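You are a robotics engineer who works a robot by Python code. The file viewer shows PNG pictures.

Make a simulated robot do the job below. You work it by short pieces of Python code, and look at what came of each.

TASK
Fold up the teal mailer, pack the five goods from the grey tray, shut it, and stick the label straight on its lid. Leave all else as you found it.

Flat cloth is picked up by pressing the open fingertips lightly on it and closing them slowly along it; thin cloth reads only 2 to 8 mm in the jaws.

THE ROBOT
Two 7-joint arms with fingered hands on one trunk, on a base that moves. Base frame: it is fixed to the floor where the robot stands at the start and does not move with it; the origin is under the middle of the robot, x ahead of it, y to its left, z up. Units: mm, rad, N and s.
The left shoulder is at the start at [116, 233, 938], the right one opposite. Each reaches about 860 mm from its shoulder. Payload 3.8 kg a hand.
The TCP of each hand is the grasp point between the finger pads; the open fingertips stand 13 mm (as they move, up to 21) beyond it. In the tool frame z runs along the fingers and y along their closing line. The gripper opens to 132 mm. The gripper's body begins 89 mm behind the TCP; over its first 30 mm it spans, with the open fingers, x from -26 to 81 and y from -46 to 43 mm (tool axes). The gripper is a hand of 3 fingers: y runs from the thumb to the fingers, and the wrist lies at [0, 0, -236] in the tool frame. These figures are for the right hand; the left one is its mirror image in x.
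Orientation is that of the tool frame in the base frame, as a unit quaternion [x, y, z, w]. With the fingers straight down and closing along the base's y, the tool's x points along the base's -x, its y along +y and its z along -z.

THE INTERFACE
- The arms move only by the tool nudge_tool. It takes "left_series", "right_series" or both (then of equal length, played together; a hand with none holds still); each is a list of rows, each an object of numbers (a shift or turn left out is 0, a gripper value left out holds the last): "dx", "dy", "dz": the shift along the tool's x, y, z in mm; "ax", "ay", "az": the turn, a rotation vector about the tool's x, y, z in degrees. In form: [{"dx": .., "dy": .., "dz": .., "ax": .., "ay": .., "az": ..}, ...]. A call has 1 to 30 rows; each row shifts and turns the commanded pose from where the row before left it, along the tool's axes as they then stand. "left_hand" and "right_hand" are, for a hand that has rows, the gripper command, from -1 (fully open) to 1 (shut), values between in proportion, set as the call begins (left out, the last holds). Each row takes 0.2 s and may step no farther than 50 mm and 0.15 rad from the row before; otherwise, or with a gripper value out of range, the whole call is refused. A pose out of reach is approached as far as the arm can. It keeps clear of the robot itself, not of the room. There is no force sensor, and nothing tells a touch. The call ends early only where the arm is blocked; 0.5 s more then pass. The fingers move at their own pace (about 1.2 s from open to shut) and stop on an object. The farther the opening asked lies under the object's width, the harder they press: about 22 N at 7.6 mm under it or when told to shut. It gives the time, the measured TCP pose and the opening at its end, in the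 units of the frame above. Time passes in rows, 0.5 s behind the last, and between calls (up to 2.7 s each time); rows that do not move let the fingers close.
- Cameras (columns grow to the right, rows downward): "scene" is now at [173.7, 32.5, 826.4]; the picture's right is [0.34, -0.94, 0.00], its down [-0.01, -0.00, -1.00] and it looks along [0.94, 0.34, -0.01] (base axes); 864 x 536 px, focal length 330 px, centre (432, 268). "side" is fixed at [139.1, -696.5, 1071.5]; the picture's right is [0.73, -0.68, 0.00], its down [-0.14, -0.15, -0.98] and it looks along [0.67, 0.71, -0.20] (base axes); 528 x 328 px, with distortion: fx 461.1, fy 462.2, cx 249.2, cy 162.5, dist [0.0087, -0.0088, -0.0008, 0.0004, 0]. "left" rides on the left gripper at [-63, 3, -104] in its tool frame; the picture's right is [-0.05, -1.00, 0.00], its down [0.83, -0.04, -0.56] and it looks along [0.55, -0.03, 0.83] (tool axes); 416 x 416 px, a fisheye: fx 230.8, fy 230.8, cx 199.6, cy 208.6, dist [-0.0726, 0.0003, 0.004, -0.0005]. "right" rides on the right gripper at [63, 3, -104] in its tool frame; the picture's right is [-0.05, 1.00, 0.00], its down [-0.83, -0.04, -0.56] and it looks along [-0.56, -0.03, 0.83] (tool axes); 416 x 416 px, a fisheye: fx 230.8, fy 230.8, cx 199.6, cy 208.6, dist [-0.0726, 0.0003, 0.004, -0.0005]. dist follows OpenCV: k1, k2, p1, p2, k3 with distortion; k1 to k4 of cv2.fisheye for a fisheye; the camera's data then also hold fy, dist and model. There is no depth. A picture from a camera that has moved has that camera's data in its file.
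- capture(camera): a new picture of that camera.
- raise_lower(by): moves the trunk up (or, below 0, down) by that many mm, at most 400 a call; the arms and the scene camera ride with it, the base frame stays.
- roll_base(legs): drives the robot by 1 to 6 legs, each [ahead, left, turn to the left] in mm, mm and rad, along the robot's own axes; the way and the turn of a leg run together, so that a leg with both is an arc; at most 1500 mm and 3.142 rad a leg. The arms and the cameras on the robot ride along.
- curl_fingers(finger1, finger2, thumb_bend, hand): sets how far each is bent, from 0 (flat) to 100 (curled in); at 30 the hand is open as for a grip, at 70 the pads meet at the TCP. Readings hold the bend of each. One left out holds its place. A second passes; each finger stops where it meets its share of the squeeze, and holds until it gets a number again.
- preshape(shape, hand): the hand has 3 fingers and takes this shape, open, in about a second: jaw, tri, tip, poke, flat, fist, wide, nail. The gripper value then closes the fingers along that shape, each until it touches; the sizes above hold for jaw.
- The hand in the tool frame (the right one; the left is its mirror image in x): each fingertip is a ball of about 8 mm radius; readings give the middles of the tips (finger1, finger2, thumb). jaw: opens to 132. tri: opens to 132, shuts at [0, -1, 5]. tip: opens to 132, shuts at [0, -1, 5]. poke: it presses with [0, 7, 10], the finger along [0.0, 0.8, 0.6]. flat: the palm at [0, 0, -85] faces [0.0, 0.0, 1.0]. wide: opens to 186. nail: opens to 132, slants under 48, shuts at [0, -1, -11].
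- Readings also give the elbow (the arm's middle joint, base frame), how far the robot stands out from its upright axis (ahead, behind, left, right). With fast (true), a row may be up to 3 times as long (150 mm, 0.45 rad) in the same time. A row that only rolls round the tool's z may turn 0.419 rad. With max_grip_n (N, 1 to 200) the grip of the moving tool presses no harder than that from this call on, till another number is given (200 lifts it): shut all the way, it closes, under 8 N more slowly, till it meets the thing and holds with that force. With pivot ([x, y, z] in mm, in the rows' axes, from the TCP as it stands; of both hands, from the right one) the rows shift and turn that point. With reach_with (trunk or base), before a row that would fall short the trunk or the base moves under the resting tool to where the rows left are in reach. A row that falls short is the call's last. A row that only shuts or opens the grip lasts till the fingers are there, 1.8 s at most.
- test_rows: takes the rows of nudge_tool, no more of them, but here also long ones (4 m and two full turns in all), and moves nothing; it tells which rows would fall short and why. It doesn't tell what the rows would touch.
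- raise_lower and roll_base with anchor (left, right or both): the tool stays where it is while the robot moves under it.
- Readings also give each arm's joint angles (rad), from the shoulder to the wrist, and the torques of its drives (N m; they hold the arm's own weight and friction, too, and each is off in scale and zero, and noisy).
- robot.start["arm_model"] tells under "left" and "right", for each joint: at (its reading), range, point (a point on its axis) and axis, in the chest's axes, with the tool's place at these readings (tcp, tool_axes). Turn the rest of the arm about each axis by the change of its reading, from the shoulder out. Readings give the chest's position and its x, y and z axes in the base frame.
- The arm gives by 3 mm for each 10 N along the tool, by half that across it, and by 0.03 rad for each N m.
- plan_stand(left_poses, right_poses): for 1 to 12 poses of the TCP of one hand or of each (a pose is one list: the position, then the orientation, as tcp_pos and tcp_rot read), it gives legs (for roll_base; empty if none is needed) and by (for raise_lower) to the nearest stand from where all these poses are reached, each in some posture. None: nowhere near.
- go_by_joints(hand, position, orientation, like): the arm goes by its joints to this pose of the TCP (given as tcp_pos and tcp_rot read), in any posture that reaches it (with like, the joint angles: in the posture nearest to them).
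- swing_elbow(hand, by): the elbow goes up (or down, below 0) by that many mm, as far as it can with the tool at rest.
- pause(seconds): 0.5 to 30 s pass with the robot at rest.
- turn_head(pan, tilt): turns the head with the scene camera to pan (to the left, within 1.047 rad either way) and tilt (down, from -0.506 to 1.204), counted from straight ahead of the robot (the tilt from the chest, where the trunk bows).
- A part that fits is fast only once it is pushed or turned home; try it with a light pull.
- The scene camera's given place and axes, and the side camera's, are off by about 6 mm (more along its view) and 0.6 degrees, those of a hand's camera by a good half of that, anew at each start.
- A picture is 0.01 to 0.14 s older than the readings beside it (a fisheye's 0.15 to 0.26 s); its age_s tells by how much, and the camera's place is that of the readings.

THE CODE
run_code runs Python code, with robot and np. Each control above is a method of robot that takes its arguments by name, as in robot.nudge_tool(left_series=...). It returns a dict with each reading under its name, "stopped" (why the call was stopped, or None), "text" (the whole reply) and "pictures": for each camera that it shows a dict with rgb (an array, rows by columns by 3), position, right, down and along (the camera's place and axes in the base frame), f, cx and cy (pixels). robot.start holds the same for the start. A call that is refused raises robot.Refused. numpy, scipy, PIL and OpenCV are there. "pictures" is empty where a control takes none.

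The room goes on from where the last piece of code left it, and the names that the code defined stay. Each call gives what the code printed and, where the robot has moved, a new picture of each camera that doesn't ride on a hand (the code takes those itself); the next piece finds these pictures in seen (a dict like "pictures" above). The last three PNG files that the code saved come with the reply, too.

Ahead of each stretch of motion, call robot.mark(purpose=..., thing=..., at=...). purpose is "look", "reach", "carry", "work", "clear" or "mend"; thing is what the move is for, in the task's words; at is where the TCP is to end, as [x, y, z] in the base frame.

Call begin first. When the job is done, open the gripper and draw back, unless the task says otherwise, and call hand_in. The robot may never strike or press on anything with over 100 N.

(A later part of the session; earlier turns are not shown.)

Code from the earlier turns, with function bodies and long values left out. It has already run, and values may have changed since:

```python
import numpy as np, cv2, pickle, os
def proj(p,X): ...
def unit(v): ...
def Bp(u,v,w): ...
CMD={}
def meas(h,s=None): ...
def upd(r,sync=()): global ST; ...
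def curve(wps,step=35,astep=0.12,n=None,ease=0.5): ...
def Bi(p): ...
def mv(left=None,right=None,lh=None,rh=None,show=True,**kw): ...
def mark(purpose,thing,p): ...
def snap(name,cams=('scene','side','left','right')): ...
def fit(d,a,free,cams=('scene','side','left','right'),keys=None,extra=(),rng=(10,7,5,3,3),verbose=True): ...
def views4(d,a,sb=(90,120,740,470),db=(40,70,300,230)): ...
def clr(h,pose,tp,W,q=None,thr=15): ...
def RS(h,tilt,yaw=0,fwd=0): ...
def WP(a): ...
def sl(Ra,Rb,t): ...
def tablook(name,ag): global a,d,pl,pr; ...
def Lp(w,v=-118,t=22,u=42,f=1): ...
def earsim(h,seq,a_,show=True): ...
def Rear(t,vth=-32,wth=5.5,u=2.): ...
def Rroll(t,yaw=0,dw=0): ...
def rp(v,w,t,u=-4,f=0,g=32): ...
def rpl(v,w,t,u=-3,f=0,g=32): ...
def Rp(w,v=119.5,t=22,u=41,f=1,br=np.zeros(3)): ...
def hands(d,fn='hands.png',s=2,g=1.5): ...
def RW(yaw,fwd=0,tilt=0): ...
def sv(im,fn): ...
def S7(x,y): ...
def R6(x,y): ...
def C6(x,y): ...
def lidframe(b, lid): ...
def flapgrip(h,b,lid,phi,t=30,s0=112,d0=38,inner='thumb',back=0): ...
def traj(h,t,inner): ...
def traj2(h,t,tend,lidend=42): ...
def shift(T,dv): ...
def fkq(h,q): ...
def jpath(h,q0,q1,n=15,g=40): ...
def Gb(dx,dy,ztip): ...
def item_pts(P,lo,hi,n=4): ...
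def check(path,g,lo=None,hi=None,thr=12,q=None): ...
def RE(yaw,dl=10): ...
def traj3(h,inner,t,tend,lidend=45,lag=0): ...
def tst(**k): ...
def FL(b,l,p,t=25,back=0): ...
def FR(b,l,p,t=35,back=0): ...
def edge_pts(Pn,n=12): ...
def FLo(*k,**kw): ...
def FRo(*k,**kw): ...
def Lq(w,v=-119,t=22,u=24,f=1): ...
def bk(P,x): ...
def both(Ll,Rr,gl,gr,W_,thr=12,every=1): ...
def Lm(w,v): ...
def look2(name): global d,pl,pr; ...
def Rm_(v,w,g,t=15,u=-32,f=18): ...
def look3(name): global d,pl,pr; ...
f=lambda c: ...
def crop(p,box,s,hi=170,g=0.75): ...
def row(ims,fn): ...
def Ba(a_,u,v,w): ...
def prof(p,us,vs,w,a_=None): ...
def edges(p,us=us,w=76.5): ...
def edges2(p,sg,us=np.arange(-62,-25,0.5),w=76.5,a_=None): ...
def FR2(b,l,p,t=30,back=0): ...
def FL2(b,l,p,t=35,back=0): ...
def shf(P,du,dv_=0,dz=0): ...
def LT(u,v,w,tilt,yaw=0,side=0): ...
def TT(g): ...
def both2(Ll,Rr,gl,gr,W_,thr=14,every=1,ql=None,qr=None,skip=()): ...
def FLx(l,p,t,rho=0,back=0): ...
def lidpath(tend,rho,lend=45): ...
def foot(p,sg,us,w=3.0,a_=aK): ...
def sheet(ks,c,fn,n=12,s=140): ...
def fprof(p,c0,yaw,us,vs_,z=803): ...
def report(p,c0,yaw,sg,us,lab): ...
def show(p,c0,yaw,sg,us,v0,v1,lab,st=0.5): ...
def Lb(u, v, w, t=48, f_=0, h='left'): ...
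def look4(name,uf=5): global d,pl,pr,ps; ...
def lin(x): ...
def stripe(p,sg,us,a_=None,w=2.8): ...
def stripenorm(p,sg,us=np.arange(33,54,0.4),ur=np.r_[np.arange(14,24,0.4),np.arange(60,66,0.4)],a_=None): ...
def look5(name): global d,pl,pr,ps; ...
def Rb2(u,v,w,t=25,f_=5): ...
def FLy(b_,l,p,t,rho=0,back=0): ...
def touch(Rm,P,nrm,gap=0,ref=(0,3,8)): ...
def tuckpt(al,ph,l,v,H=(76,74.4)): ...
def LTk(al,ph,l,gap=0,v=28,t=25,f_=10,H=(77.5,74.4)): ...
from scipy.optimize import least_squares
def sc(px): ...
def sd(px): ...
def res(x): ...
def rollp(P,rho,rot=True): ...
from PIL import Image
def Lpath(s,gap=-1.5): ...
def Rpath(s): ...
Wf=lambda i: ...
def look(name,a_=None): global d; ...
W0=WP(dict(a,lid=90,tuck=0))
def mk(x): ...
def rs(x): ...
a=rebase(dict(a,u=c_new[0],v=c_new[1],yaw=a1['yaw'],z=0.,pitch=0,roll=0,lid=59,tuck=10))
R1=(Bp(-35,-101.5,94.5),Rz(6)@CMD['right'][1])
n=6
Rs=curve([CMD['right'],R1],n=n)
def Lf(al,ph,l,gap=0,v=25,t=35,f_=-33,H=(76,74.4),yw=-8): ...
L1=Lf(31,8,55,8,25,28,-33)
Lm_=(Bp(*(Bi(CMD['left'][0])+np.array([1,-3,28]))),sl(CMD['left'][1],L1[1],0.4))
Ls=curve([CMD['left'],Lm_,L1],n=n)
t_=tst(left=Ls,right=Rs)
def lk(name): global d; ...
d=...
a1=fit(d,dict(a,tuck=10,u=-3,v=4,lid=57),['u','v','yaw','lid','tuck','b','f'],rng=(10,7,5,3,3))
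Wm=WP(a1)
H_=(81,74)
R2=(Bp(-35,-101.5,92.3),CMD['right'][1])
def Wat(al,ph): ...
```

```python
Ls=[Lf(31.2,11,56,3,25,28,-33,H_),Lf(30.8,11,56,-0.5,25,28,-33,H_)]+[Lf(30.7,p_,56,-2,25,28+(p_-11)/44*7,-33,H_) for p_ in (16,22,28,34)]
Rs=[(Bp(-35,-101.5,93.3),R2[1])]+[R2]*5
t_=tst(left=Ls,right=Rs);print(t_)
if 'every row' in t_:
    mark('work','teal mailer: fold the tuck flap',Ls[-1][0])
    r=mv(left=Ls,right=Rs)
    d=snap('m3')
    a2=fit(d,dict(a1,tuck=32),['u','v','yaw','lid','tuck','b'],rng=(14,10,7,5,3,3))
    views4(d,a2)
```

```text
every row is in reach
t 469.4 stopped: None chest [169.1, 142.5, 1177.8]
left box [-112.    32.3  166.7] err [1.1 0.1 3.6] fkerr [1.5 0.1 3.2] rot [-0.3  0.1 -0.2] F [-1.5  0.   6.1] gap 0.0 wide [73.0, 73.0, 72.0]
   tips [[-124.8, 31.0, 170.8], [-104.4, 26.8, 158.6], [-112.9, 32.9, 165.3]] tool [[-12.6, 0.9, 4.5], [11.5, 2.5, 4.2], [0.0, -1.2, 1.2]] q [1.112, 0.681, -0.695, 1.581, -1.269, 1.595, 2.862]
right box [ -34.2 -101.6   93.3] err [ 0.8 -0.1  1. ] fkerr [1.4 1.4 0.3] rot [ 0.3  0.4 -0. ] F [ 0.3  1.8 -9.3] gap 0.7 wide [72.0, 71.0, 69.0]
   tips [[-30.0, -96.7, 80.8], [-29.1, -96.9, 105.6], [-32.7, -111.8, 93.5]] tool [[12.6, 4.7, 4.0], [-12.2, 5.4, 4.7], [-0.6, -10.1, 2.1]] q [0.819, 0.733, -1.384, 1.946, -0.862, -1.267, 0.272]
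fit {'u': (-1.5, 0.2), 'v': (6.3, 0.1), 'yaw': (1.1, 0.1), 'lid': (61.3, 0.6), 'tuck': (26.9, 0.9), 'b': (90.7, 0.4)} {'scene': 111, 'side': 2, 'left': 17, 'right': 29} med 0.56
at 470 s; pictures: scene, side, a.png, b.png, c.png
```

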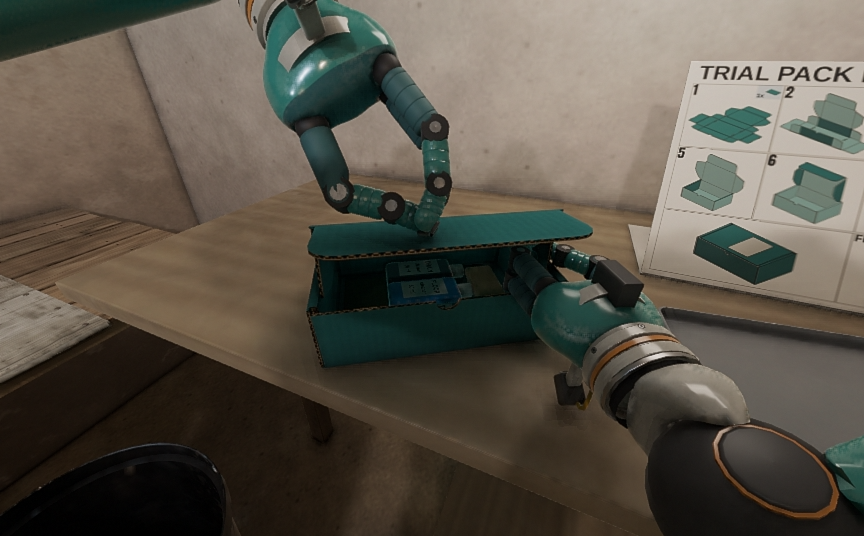

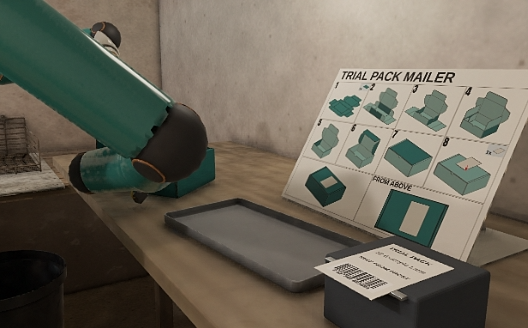

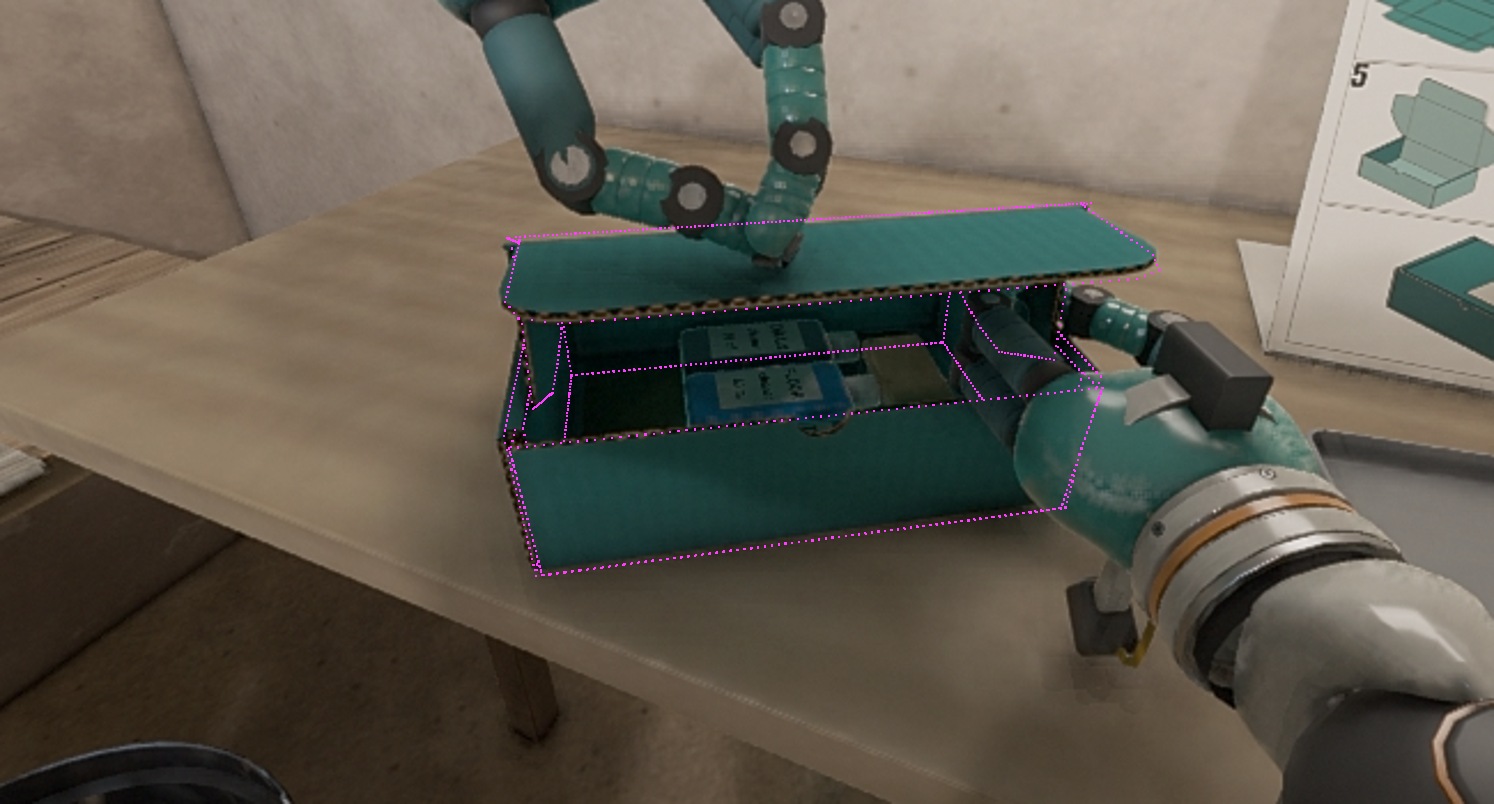

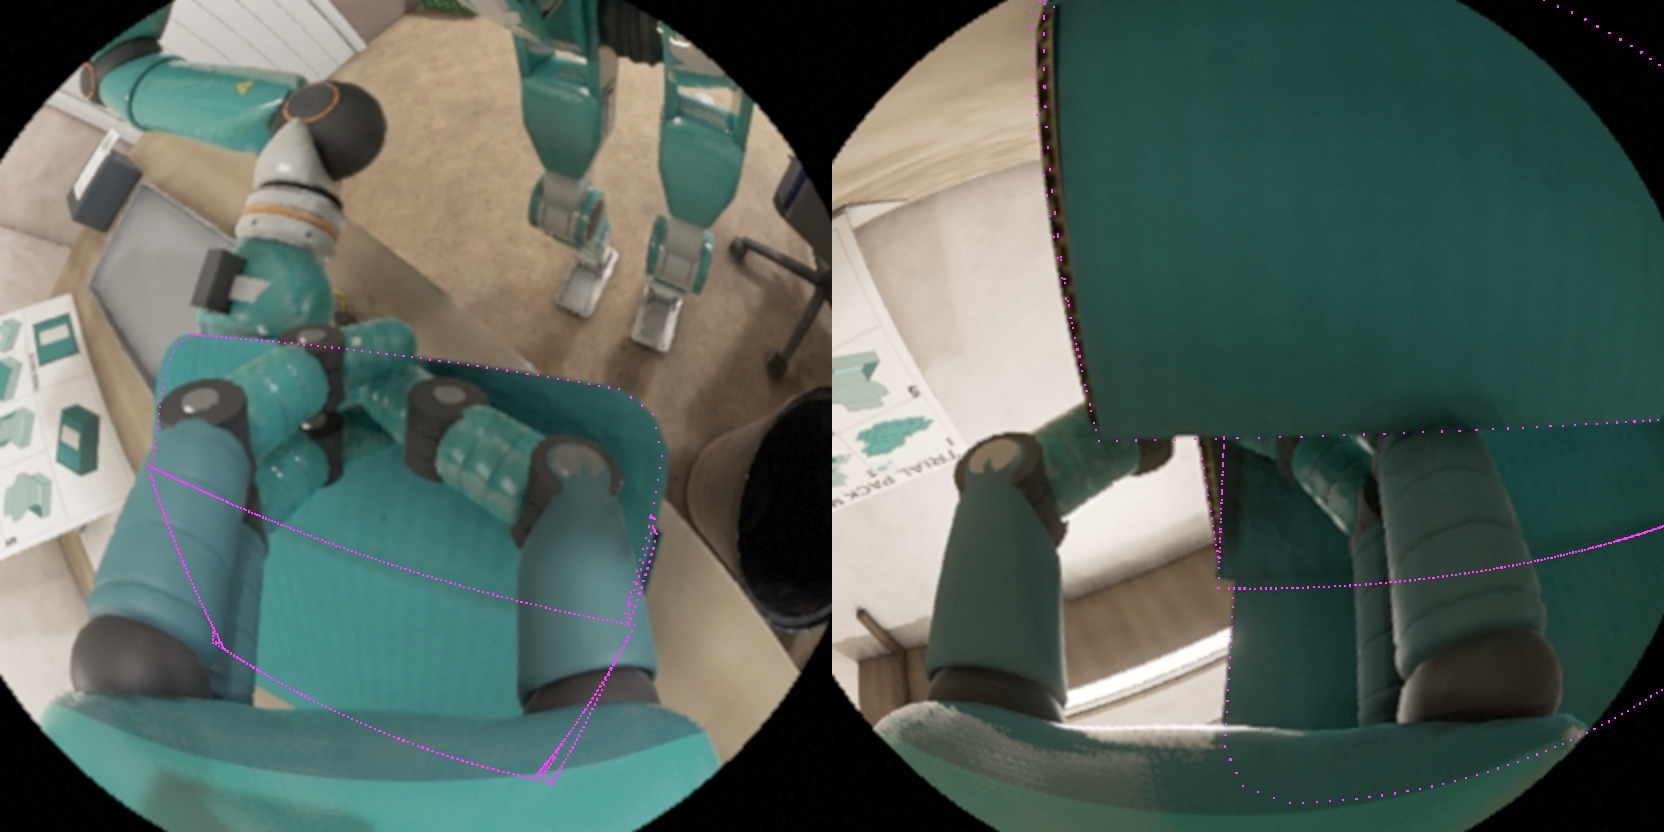

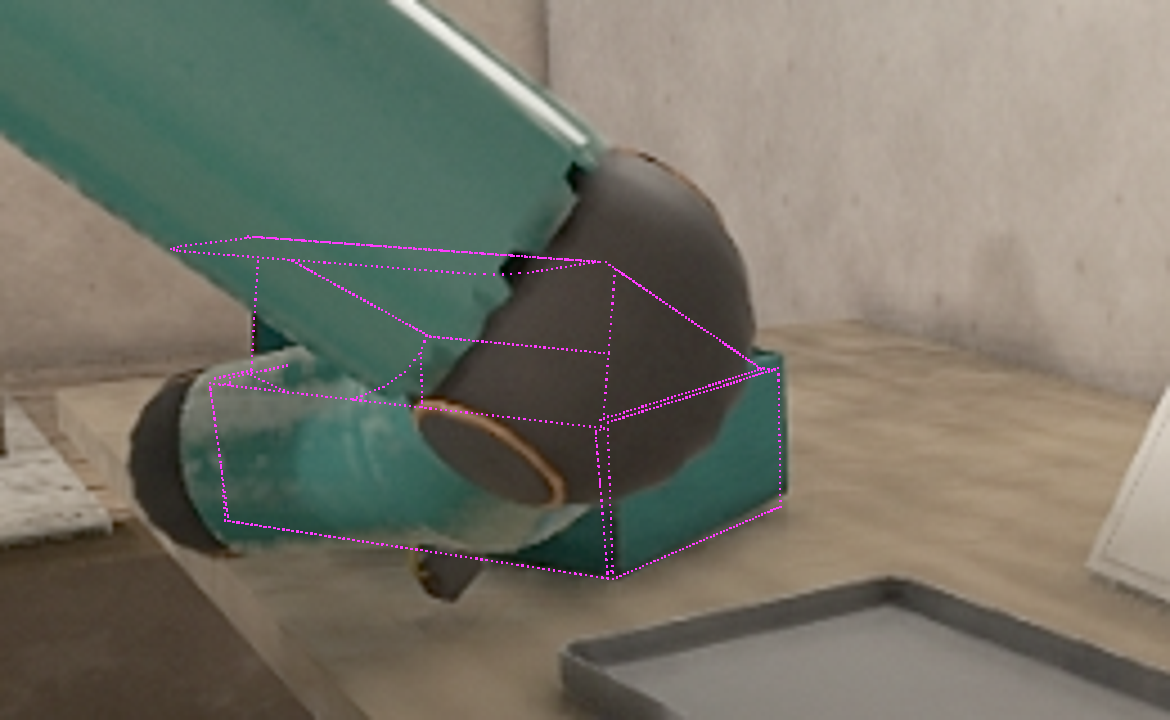

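```python
a2=fit(d,dict(a1,tuck=24,pitch=-3.5,z=4.6,u=0,v=5.5,b=85,lid=70),['u','v','z','yaw','pitch','roll','lid','tuck'],rng=(10,7,5,3,3))
Wm=WP(a2)
for k in ['base','f','lid','tuck']: print(k,np.array([Bi(p) for p in Wm[k]]).round(0).tolist())
print(f(clr('right',meas('right'),TT(0),Wm,np.array(ST['right_joint angles']),14)))
views4(d,a2)
```

```text
fit {'u': (2.8, 0.6), 'v': (5.5, 0.3), 'z': (9.4, 0.6), 'yaw': (0.7, 0.2), 'pitch': (-4.7, 0.4), 'roll': (-0.1, 0.1), 'lid': (69.3, 0.3), 'tuck': (28.8, 1.0)} {'scene': 75, 'left': 16, 'right': 22} med 0.65
base [[-72.0, -115.0, 5.0], [80.0, -114.0, 17.0], [77.0, 126.0, 16.0], [-74.0, 125.0, 4.0], [-72.0, -115.0, 5.0]]
f [[-72.0, -113.0, 5.0], [-84.0, -113.0, 77.0], [-86.0, 122.0, 76.0], [-75.0, 122.0, 4.0], [-72.0, -113.0, 5.0]]
lid [[80.0, -102.0, 91.0], [-60.0, -104.0, 145.0], [-63.0, 114.0, 144.0], [78.0, 116.0, 90.0], [80.0, -102.0, 91.0]]
tuck [[-60.0, -99.0, 145.0], [-110.0, -99.0, 138.0], [-121.0, -94.0, 137.0], [-126.0, -83.0, 136.0], [-128.0, 91.0, 135.0], [-123.0, 102.0, 136.0], [-112.0, 107.0, 138.0], [-63.0, 110.0, 144.0], [-60.0, -99.0, 145.0]]
{'f': (-5.6, 'f1.3'), 'efr': (4.5, 'th.13'), 'dr': (-1.6, 'th.14'), 'or': (1.4, 'th.13'), 'sr': (0.9, 'th.14'), 'ir': (1.2, 'th.14'), 'table': (12.5, 'body10')}
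at 470 s; pictures: a.png, b.png, c.png
```

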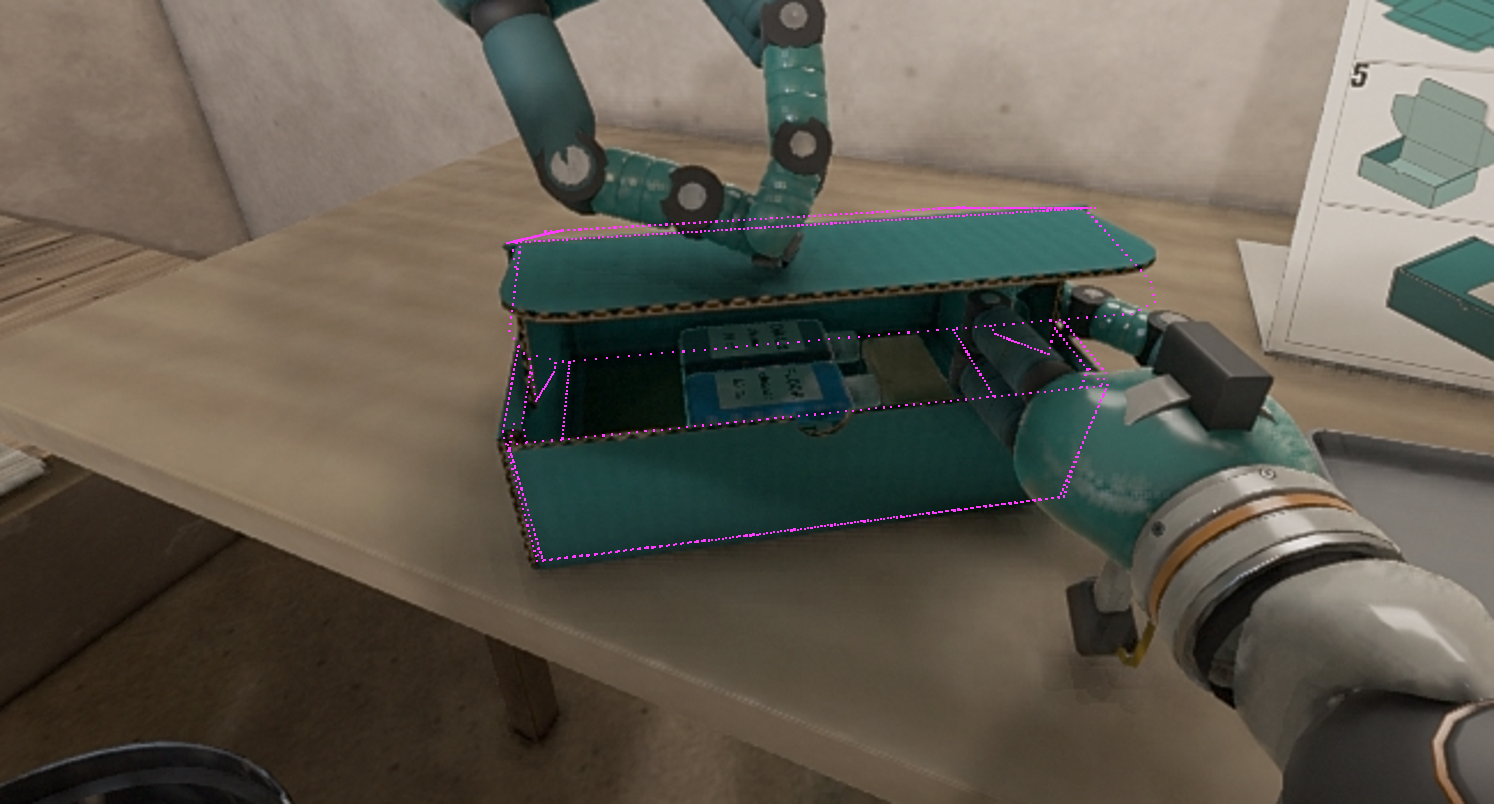

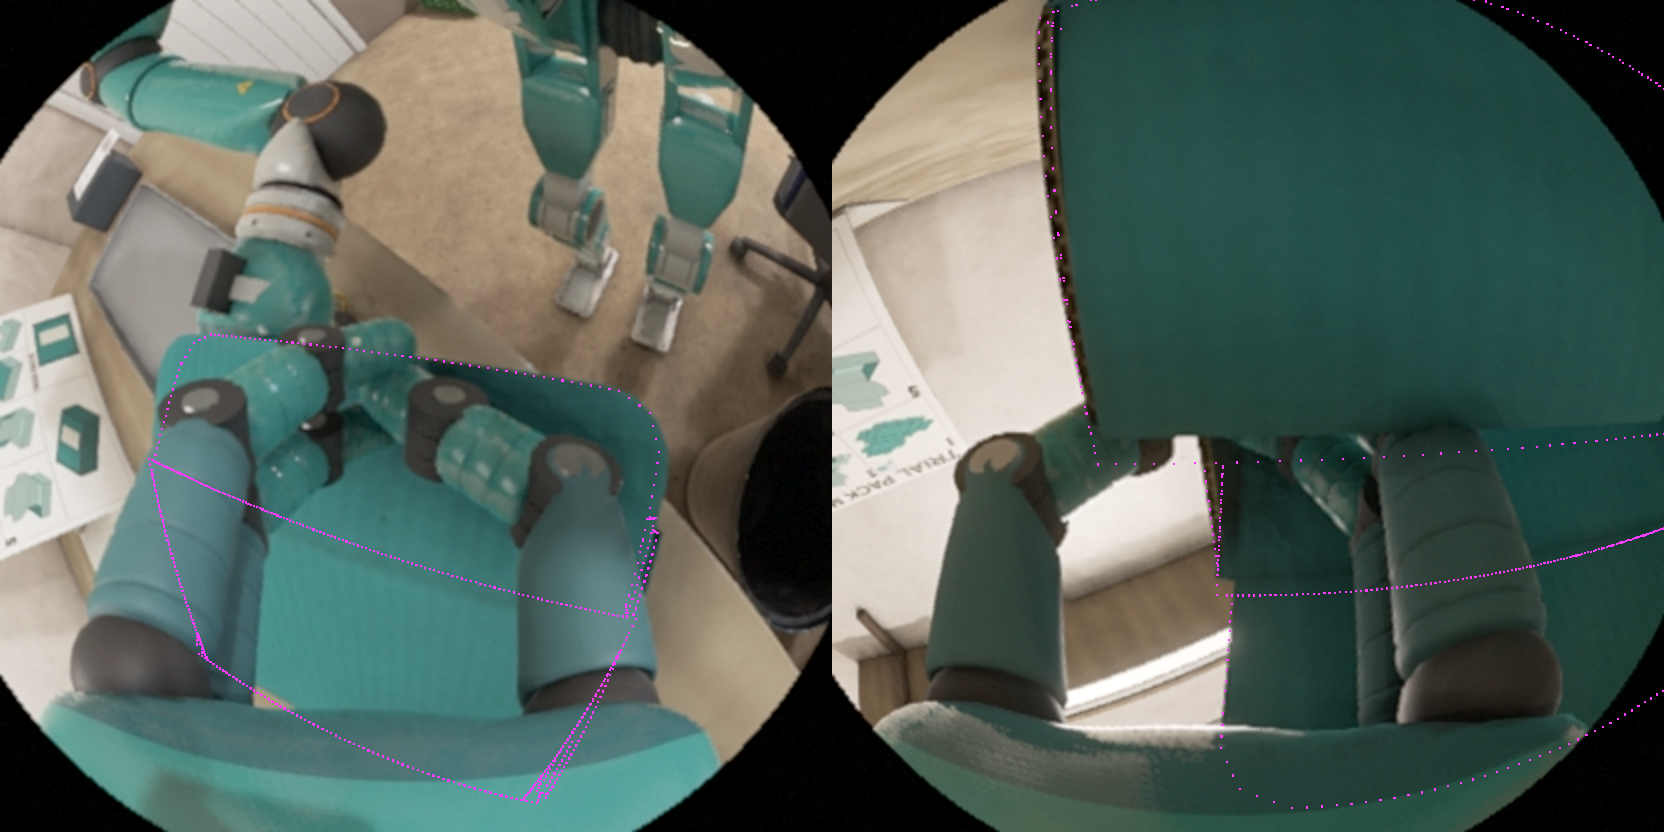

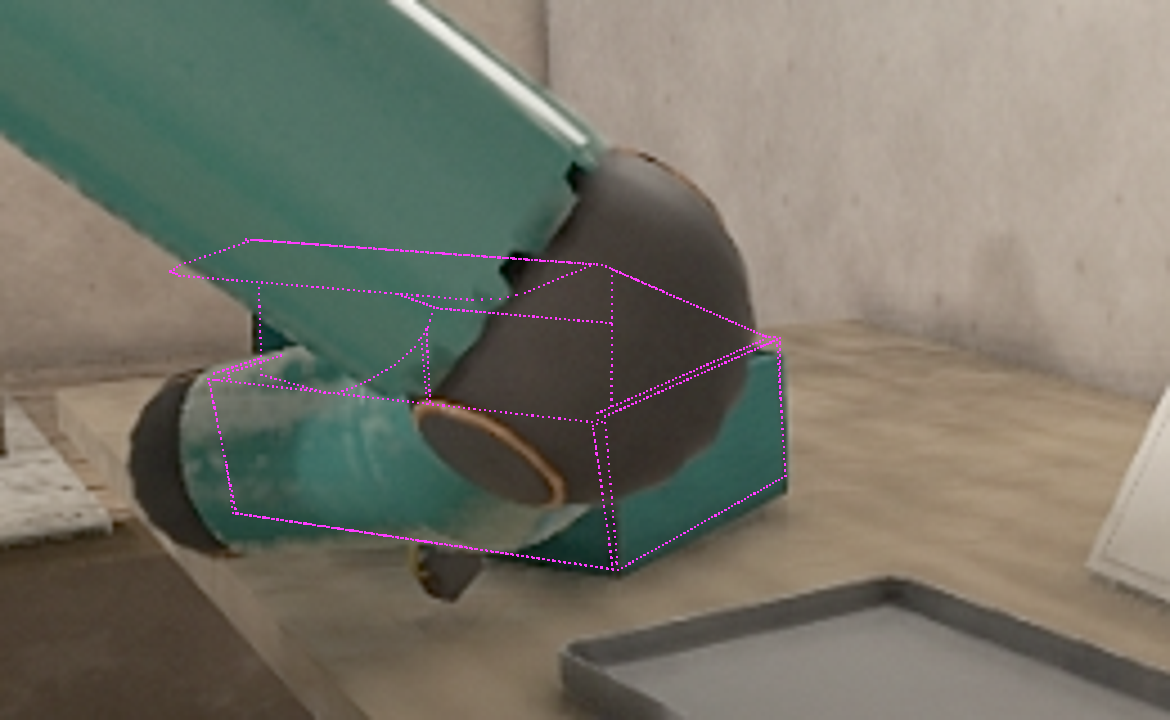

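```python
def LC(C,T,l,gap=0,v=25,t=35,f_=-33,yw=-8):
    T_=np.radians(T);dv=np.array([-np.cos(T_),0,np.sin(T_)]);n=np.array([np.sin(T_),0,np.cos(T_)])
    P=np.array([C[0],v,C[1]])+l*dv+n*(1.4+7.5+gap);Rm=RS('left',t,yw,f_)
    return (Bp(*P)-Rm@np.array([12,4,5.]),Rm)
print(Bi(CMD['left'][0]),Bi(LC((-58,146),2,47,-1,25,31.7)[0]))
R3=(Bp(-34,-101.5,89.3),R2[1])
Ls=[LC((-57.5,145.5),1.5,48,-1,25,32),LC((-57,145),-1,50,-1,25,32.5),LC((-56,145),-6,52,-1,25,33),LC((-55,145),-11,53,-1,25,34)]
Rs=[(Bp(-34.5,-101.5,90.3),R2[1]),R3,R3,R3]
print([Bi(p[0]).round(0) for p in Ls])
t_=tst(left=Ls,right=Rs);print(t_)
if 'every row' in t_:
    r=mv(left=Ls,right=Rs)
    d=snap('m4')
    a2=fit(d,dict(a1,tuck=36,pitch=-2,z=2.6,u=0,v=5.5,b=85,lid=67),['u','v','yaw','lid','tuck'],rng=(10,7,5,3,3))
    views4(d,a2)
```

```text
[-113.11   32.21  163.1 ] [-112.66   32.21  163.88]
[array([-113.,   32.,  163.]), array([-115.,   32.,  160.]), array([-117.,   32.,  156.]), array([-117.,   32.,  151.])]
every row is in reach
t 473.3 stopped: None chest [168.9, 142.2, 1177.9]
left box [-116.9   32.8  152.6] err [-0.3  0.5  1.8] fkerr [0.  0.1 2.4] rot [-0.2 -0.2 -0.2] F [-0.5 -1.7  6.5] gap 0.0 wide [73.0, 72.0, 71.0]
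   tips [[-129.6, 31.3, 156.7], [-109.1, 27.2, 144.6], [-117.7, 33.2, 151.2]] tool [[-12.6, 0.9, 4.5], [11.5, 2.5, 4.2], [0.0, -1.2, 1.2]] q [1.059, 0.689, -0.688, 1.613, -1.283, 1.548, 2.847]
right box [ -33.6 -101.5   90.4] err [0.4 0.  1.1] fkerr [0.8 0.7 1.4] rot [0.4 0.5 0.1] F [-0.9  2.4 -6.3] gap 0.6 wide [71.0, 71.0, 69.0]
   tips [[-29.4, -96.5, 77.9], [-28.5, -96.8, 102.7], [-32.1, -111.7, 90.6]] tool [[12.6, 4.7, 4.0], [-12.2, 5.4, 4.7], [-0.6, -10.1, 2.1]] q [0.817, 0.731, -1.384, 1.939, -0.864, -1.264, 0.278]
fit {'u': (2.7, 0.2), 'v': (6.9, 0.2), 'yaw': (1.4, 0.2), 'lid': (67.4, 0.6), 'tuck': (43.0, 2.7)} {'scene': 85, 'side': 2, 'left': 2, 'right': 25} med 0.54
at 474 s; pictures: scene, side, a.png, b.png, c.png
```

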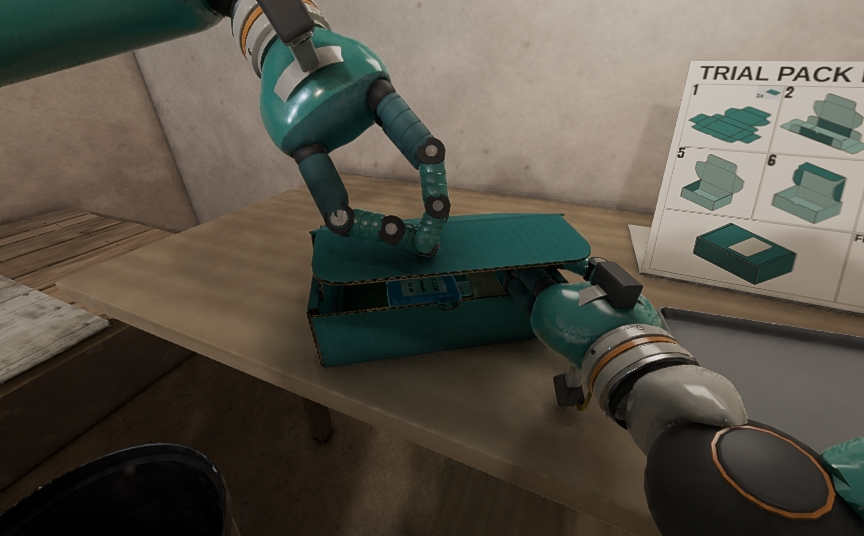

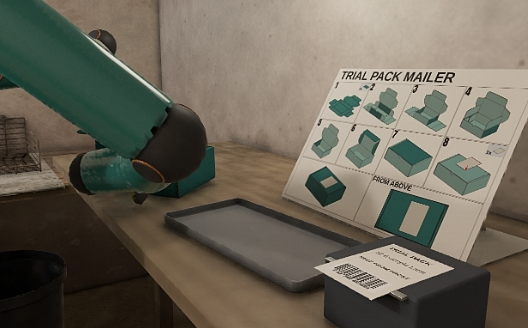

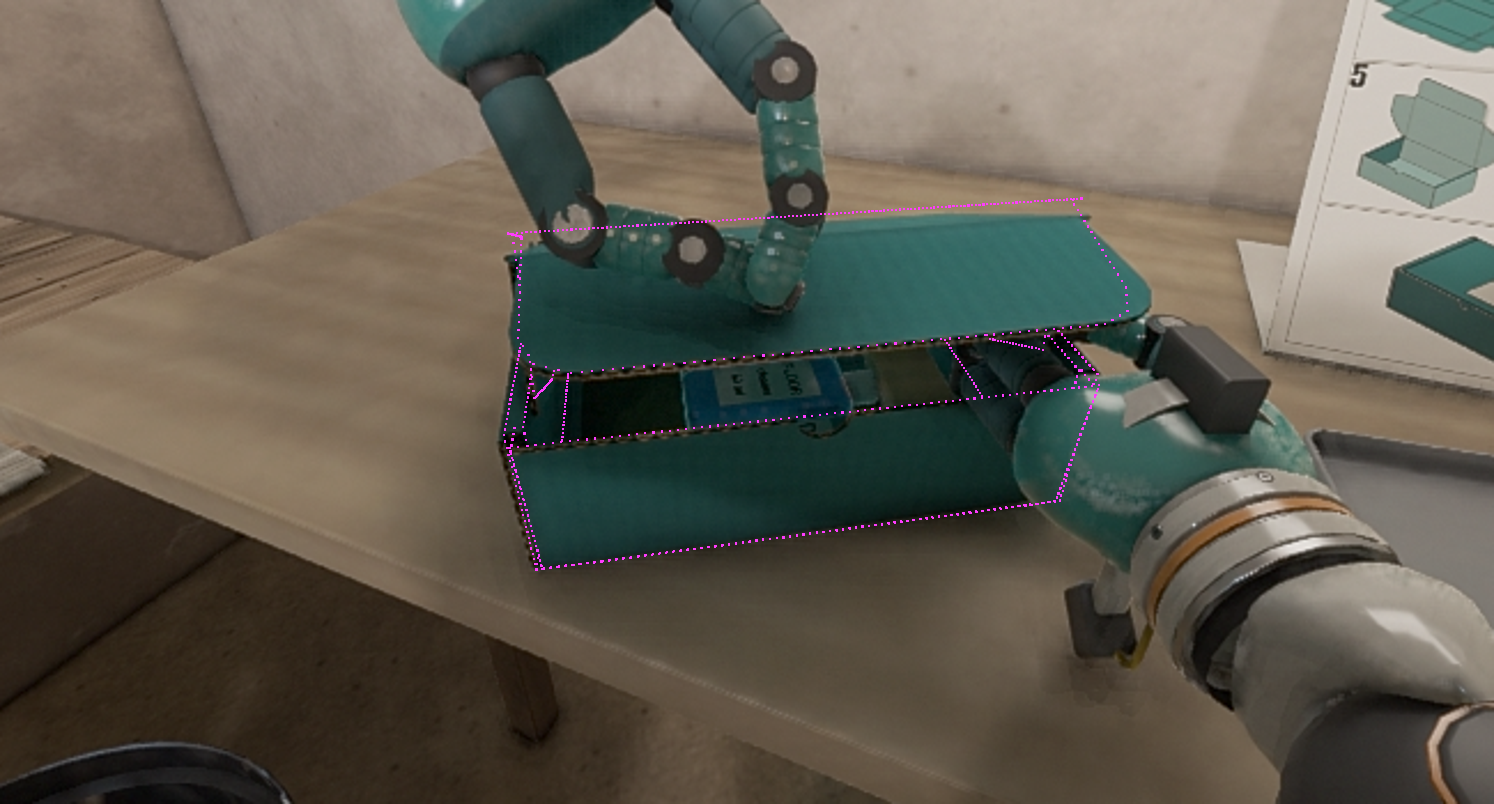

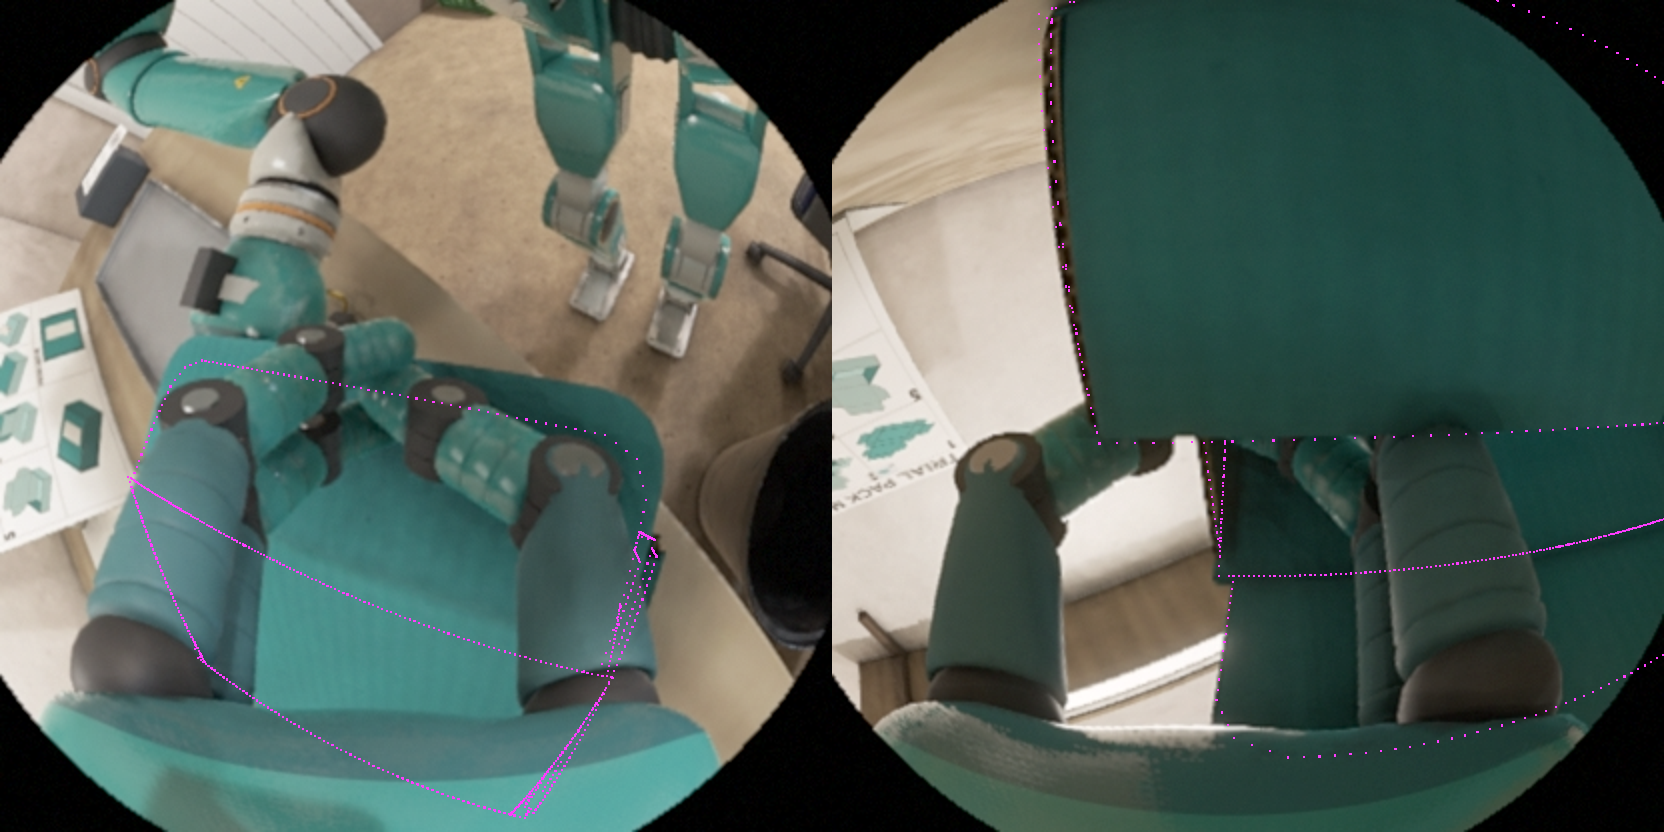

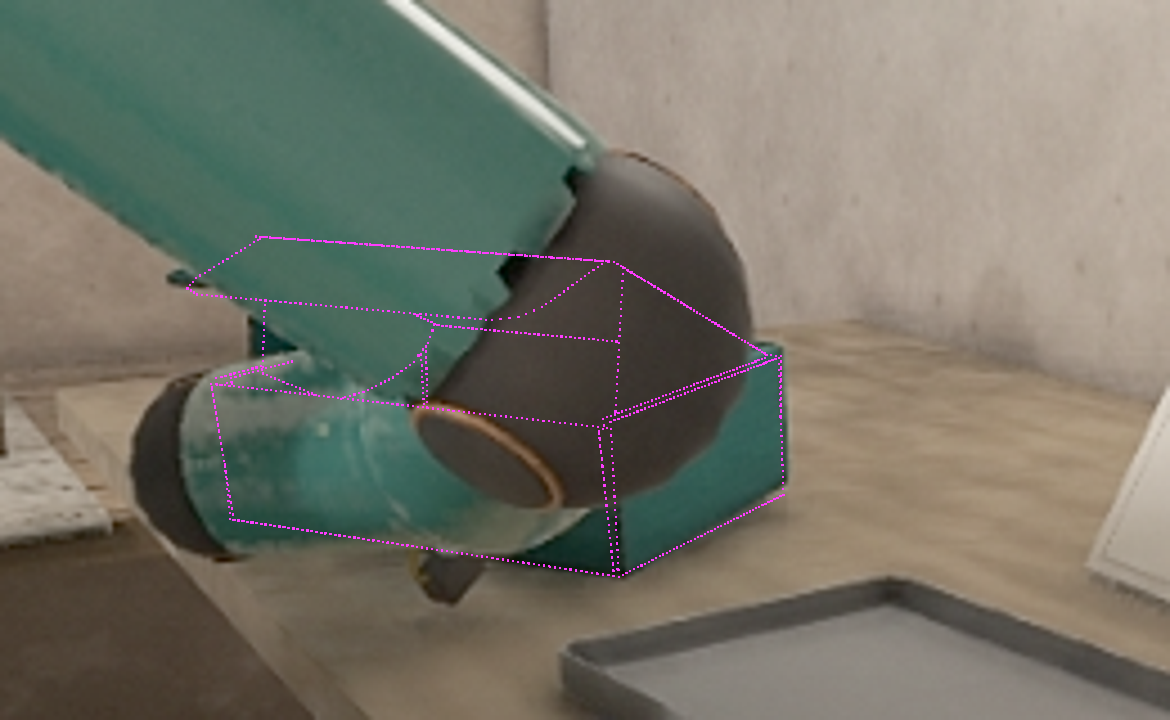

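```python
def S_(x,y): return ('scene',(90+x/2.3,120+y/2.3))
def D_(x,y): return ('side',(40+x/4.5,70+y/4.5))
def R_(x,y): return ('right',((x-832)/2,y/2))
def L_(x,y): return ('left',(x/2,y/2))
def ptfit(d,a0,free,pts,lines=()):
    def mk(x): return dict(a0,**dict(zip(free,x)))
    def rs(x):
        Wm=WP(mk(x));o=[]
        for k,i,(c,px) in pts: o+=list(np.ravel(proj(d[c],Wm[k][i]))-np.array(px))
        for k,i,j,(c,px) in lines:
            Q=np.array([np.ravel(proj(d[c],Wm[k][i]*(1-t)+Wm[k][j]*t)) for t in np.linspace(-0.2,1.2,57)])
            m=np.argmin(np.linalg.norm(Q[:-1]-px,axis=1));tg=unit(Q[m+1]-Q[m]);dd=np.array(px)-Q[m];o.append(tg[0]*dd[1]-tg[1]*dd[0])
        return np.array(o)
    s_=least_squares(rs,[a0[k] for k in free],loss='soft_l1');print(dict(zip(free,s_.x.round(1))),s_.fun.round(1))
    return mk(s_.x)
print(np.array([Bi(p) for p in W0['or']]).round(0) if False else np.array([Bi(p) for p in WP(a)['or']]).round(0).tolist())
pts=[('f',3,S_(537,568)),('lid',2,S_(507,258)),('lid',1,S_(1090,215)),('base',1,D_(788,482)),('base',0,D_(617,573)),('f',1,R_(1098,437)),('lid',1,R_(1215,582))]
lines=[('tuck',3,4,S_(600,372)),('tuck',3,4,S_(1080,324)),('f',1,2,S_(600,441)),('f',1,2,S_(950,403)),('f',1,2,R_(1600,430)),('f',0,3,S_(900,524)),('tuck',3,4,L_(500,374)),('tuck',3,4,L_(250,340)),('lid',1,2,R_(1600,535))]
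a2=ptfit(d,dict(a1,tuck=30,pitch=-5,z=6,u=3,v=6.5,b=85,lid=70),['u','v','z','yaw','pitch','roll','lid','tuck','b'],pts,lines)
Wm=WP(a2)
for k in ['base','f','lid','tuck']: print(k,np.array([Bi(p) for p in Wm[k]]).round(0).tolist())
print(f(clr('right',meas('right'),TT(0),Wm,np.array(ST['right_joint angles']),14)),f(clr('left',meas('left'),TT(0),Wm,np.array(ST['left_joint angles']),14)))
views4(d,a2)
```

```text
[[-76.0, -120.0, 1.0], [-76.0, -120.0, 75.0], [76.0, -120.0, 75.0], [76.0, -120.0, 1.0], [-76.0, -120.0, 1.0]]
{'u': np.float64(3.4), 'v': np.float64(8.1), 'z': np.float64(4.7), 'yaw': np.float64(1.9), 'pitch': np.float64(-3.8), 'roll': np.float64(0.1), 'lid': np.float64(68.5), 'tuck': np.float64(27.9), 'b': np.float64(86.3)} [ 1.3  0.3 -0.5 -0.4 -2.   1.3 -1.9  0.4  0.2  0.3 -0.1  1.3 -0.5 -0.2 -0.6  0.6  0.2 -0.1  1.5 -2.   0.2 -0.8 -4.9]
base [[-68.0, -114.0, 0.0], [83.0, -109.0, 11.0], [75.0, 131.0, 11.0], [-76.0, 126.0, 1.0], [-68.0, -114.0, 0.0]]
f [[-69.0, -112.0, 0.0], [-80.0, -112.0, 73.0], [-87.0, 122.0, 73.0], [-77.0, 123.0, 1.0], [-69.0, -112.0, 0.0]]
lid [[83.0, -98.0, 84.0], [-58.0, -103.0, 139.0], [-65.0, 115.0, 140.0], [76.0, 119.0, 85.0], [83.0, -98.0, 84.0]]
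tuck [[-58.0, -99.0, 139.0], [-108.0, -99.0, 133.0], [-119.0, -94.0, 132.0], [-124.0, -83.0, 132.0], [-130.0, 90.0, 132.0], [-125.0, 102.0, 133.0], [-114.0, 107.0, 134.0], [-65.0, 110.0, 140.0], [-58.0, -99.0, 139.0]]
{'f': (-4.1, 'f1.3'), 'efr': (6.4, 'th.14'), 'lid': (13.3, 'f2.14'), 'dr': (-2.1, 'f2.14'), 'or': (3.3, 'th.13'), 'sr': (3.0, 'th.14'), 'ir': (3.5, 'th.14'), 'table': (9.7, 'body10')} {'tuck': (2.7, 'f1.14')}
at 474 s; pictures: a.png, b.png, c.png
```

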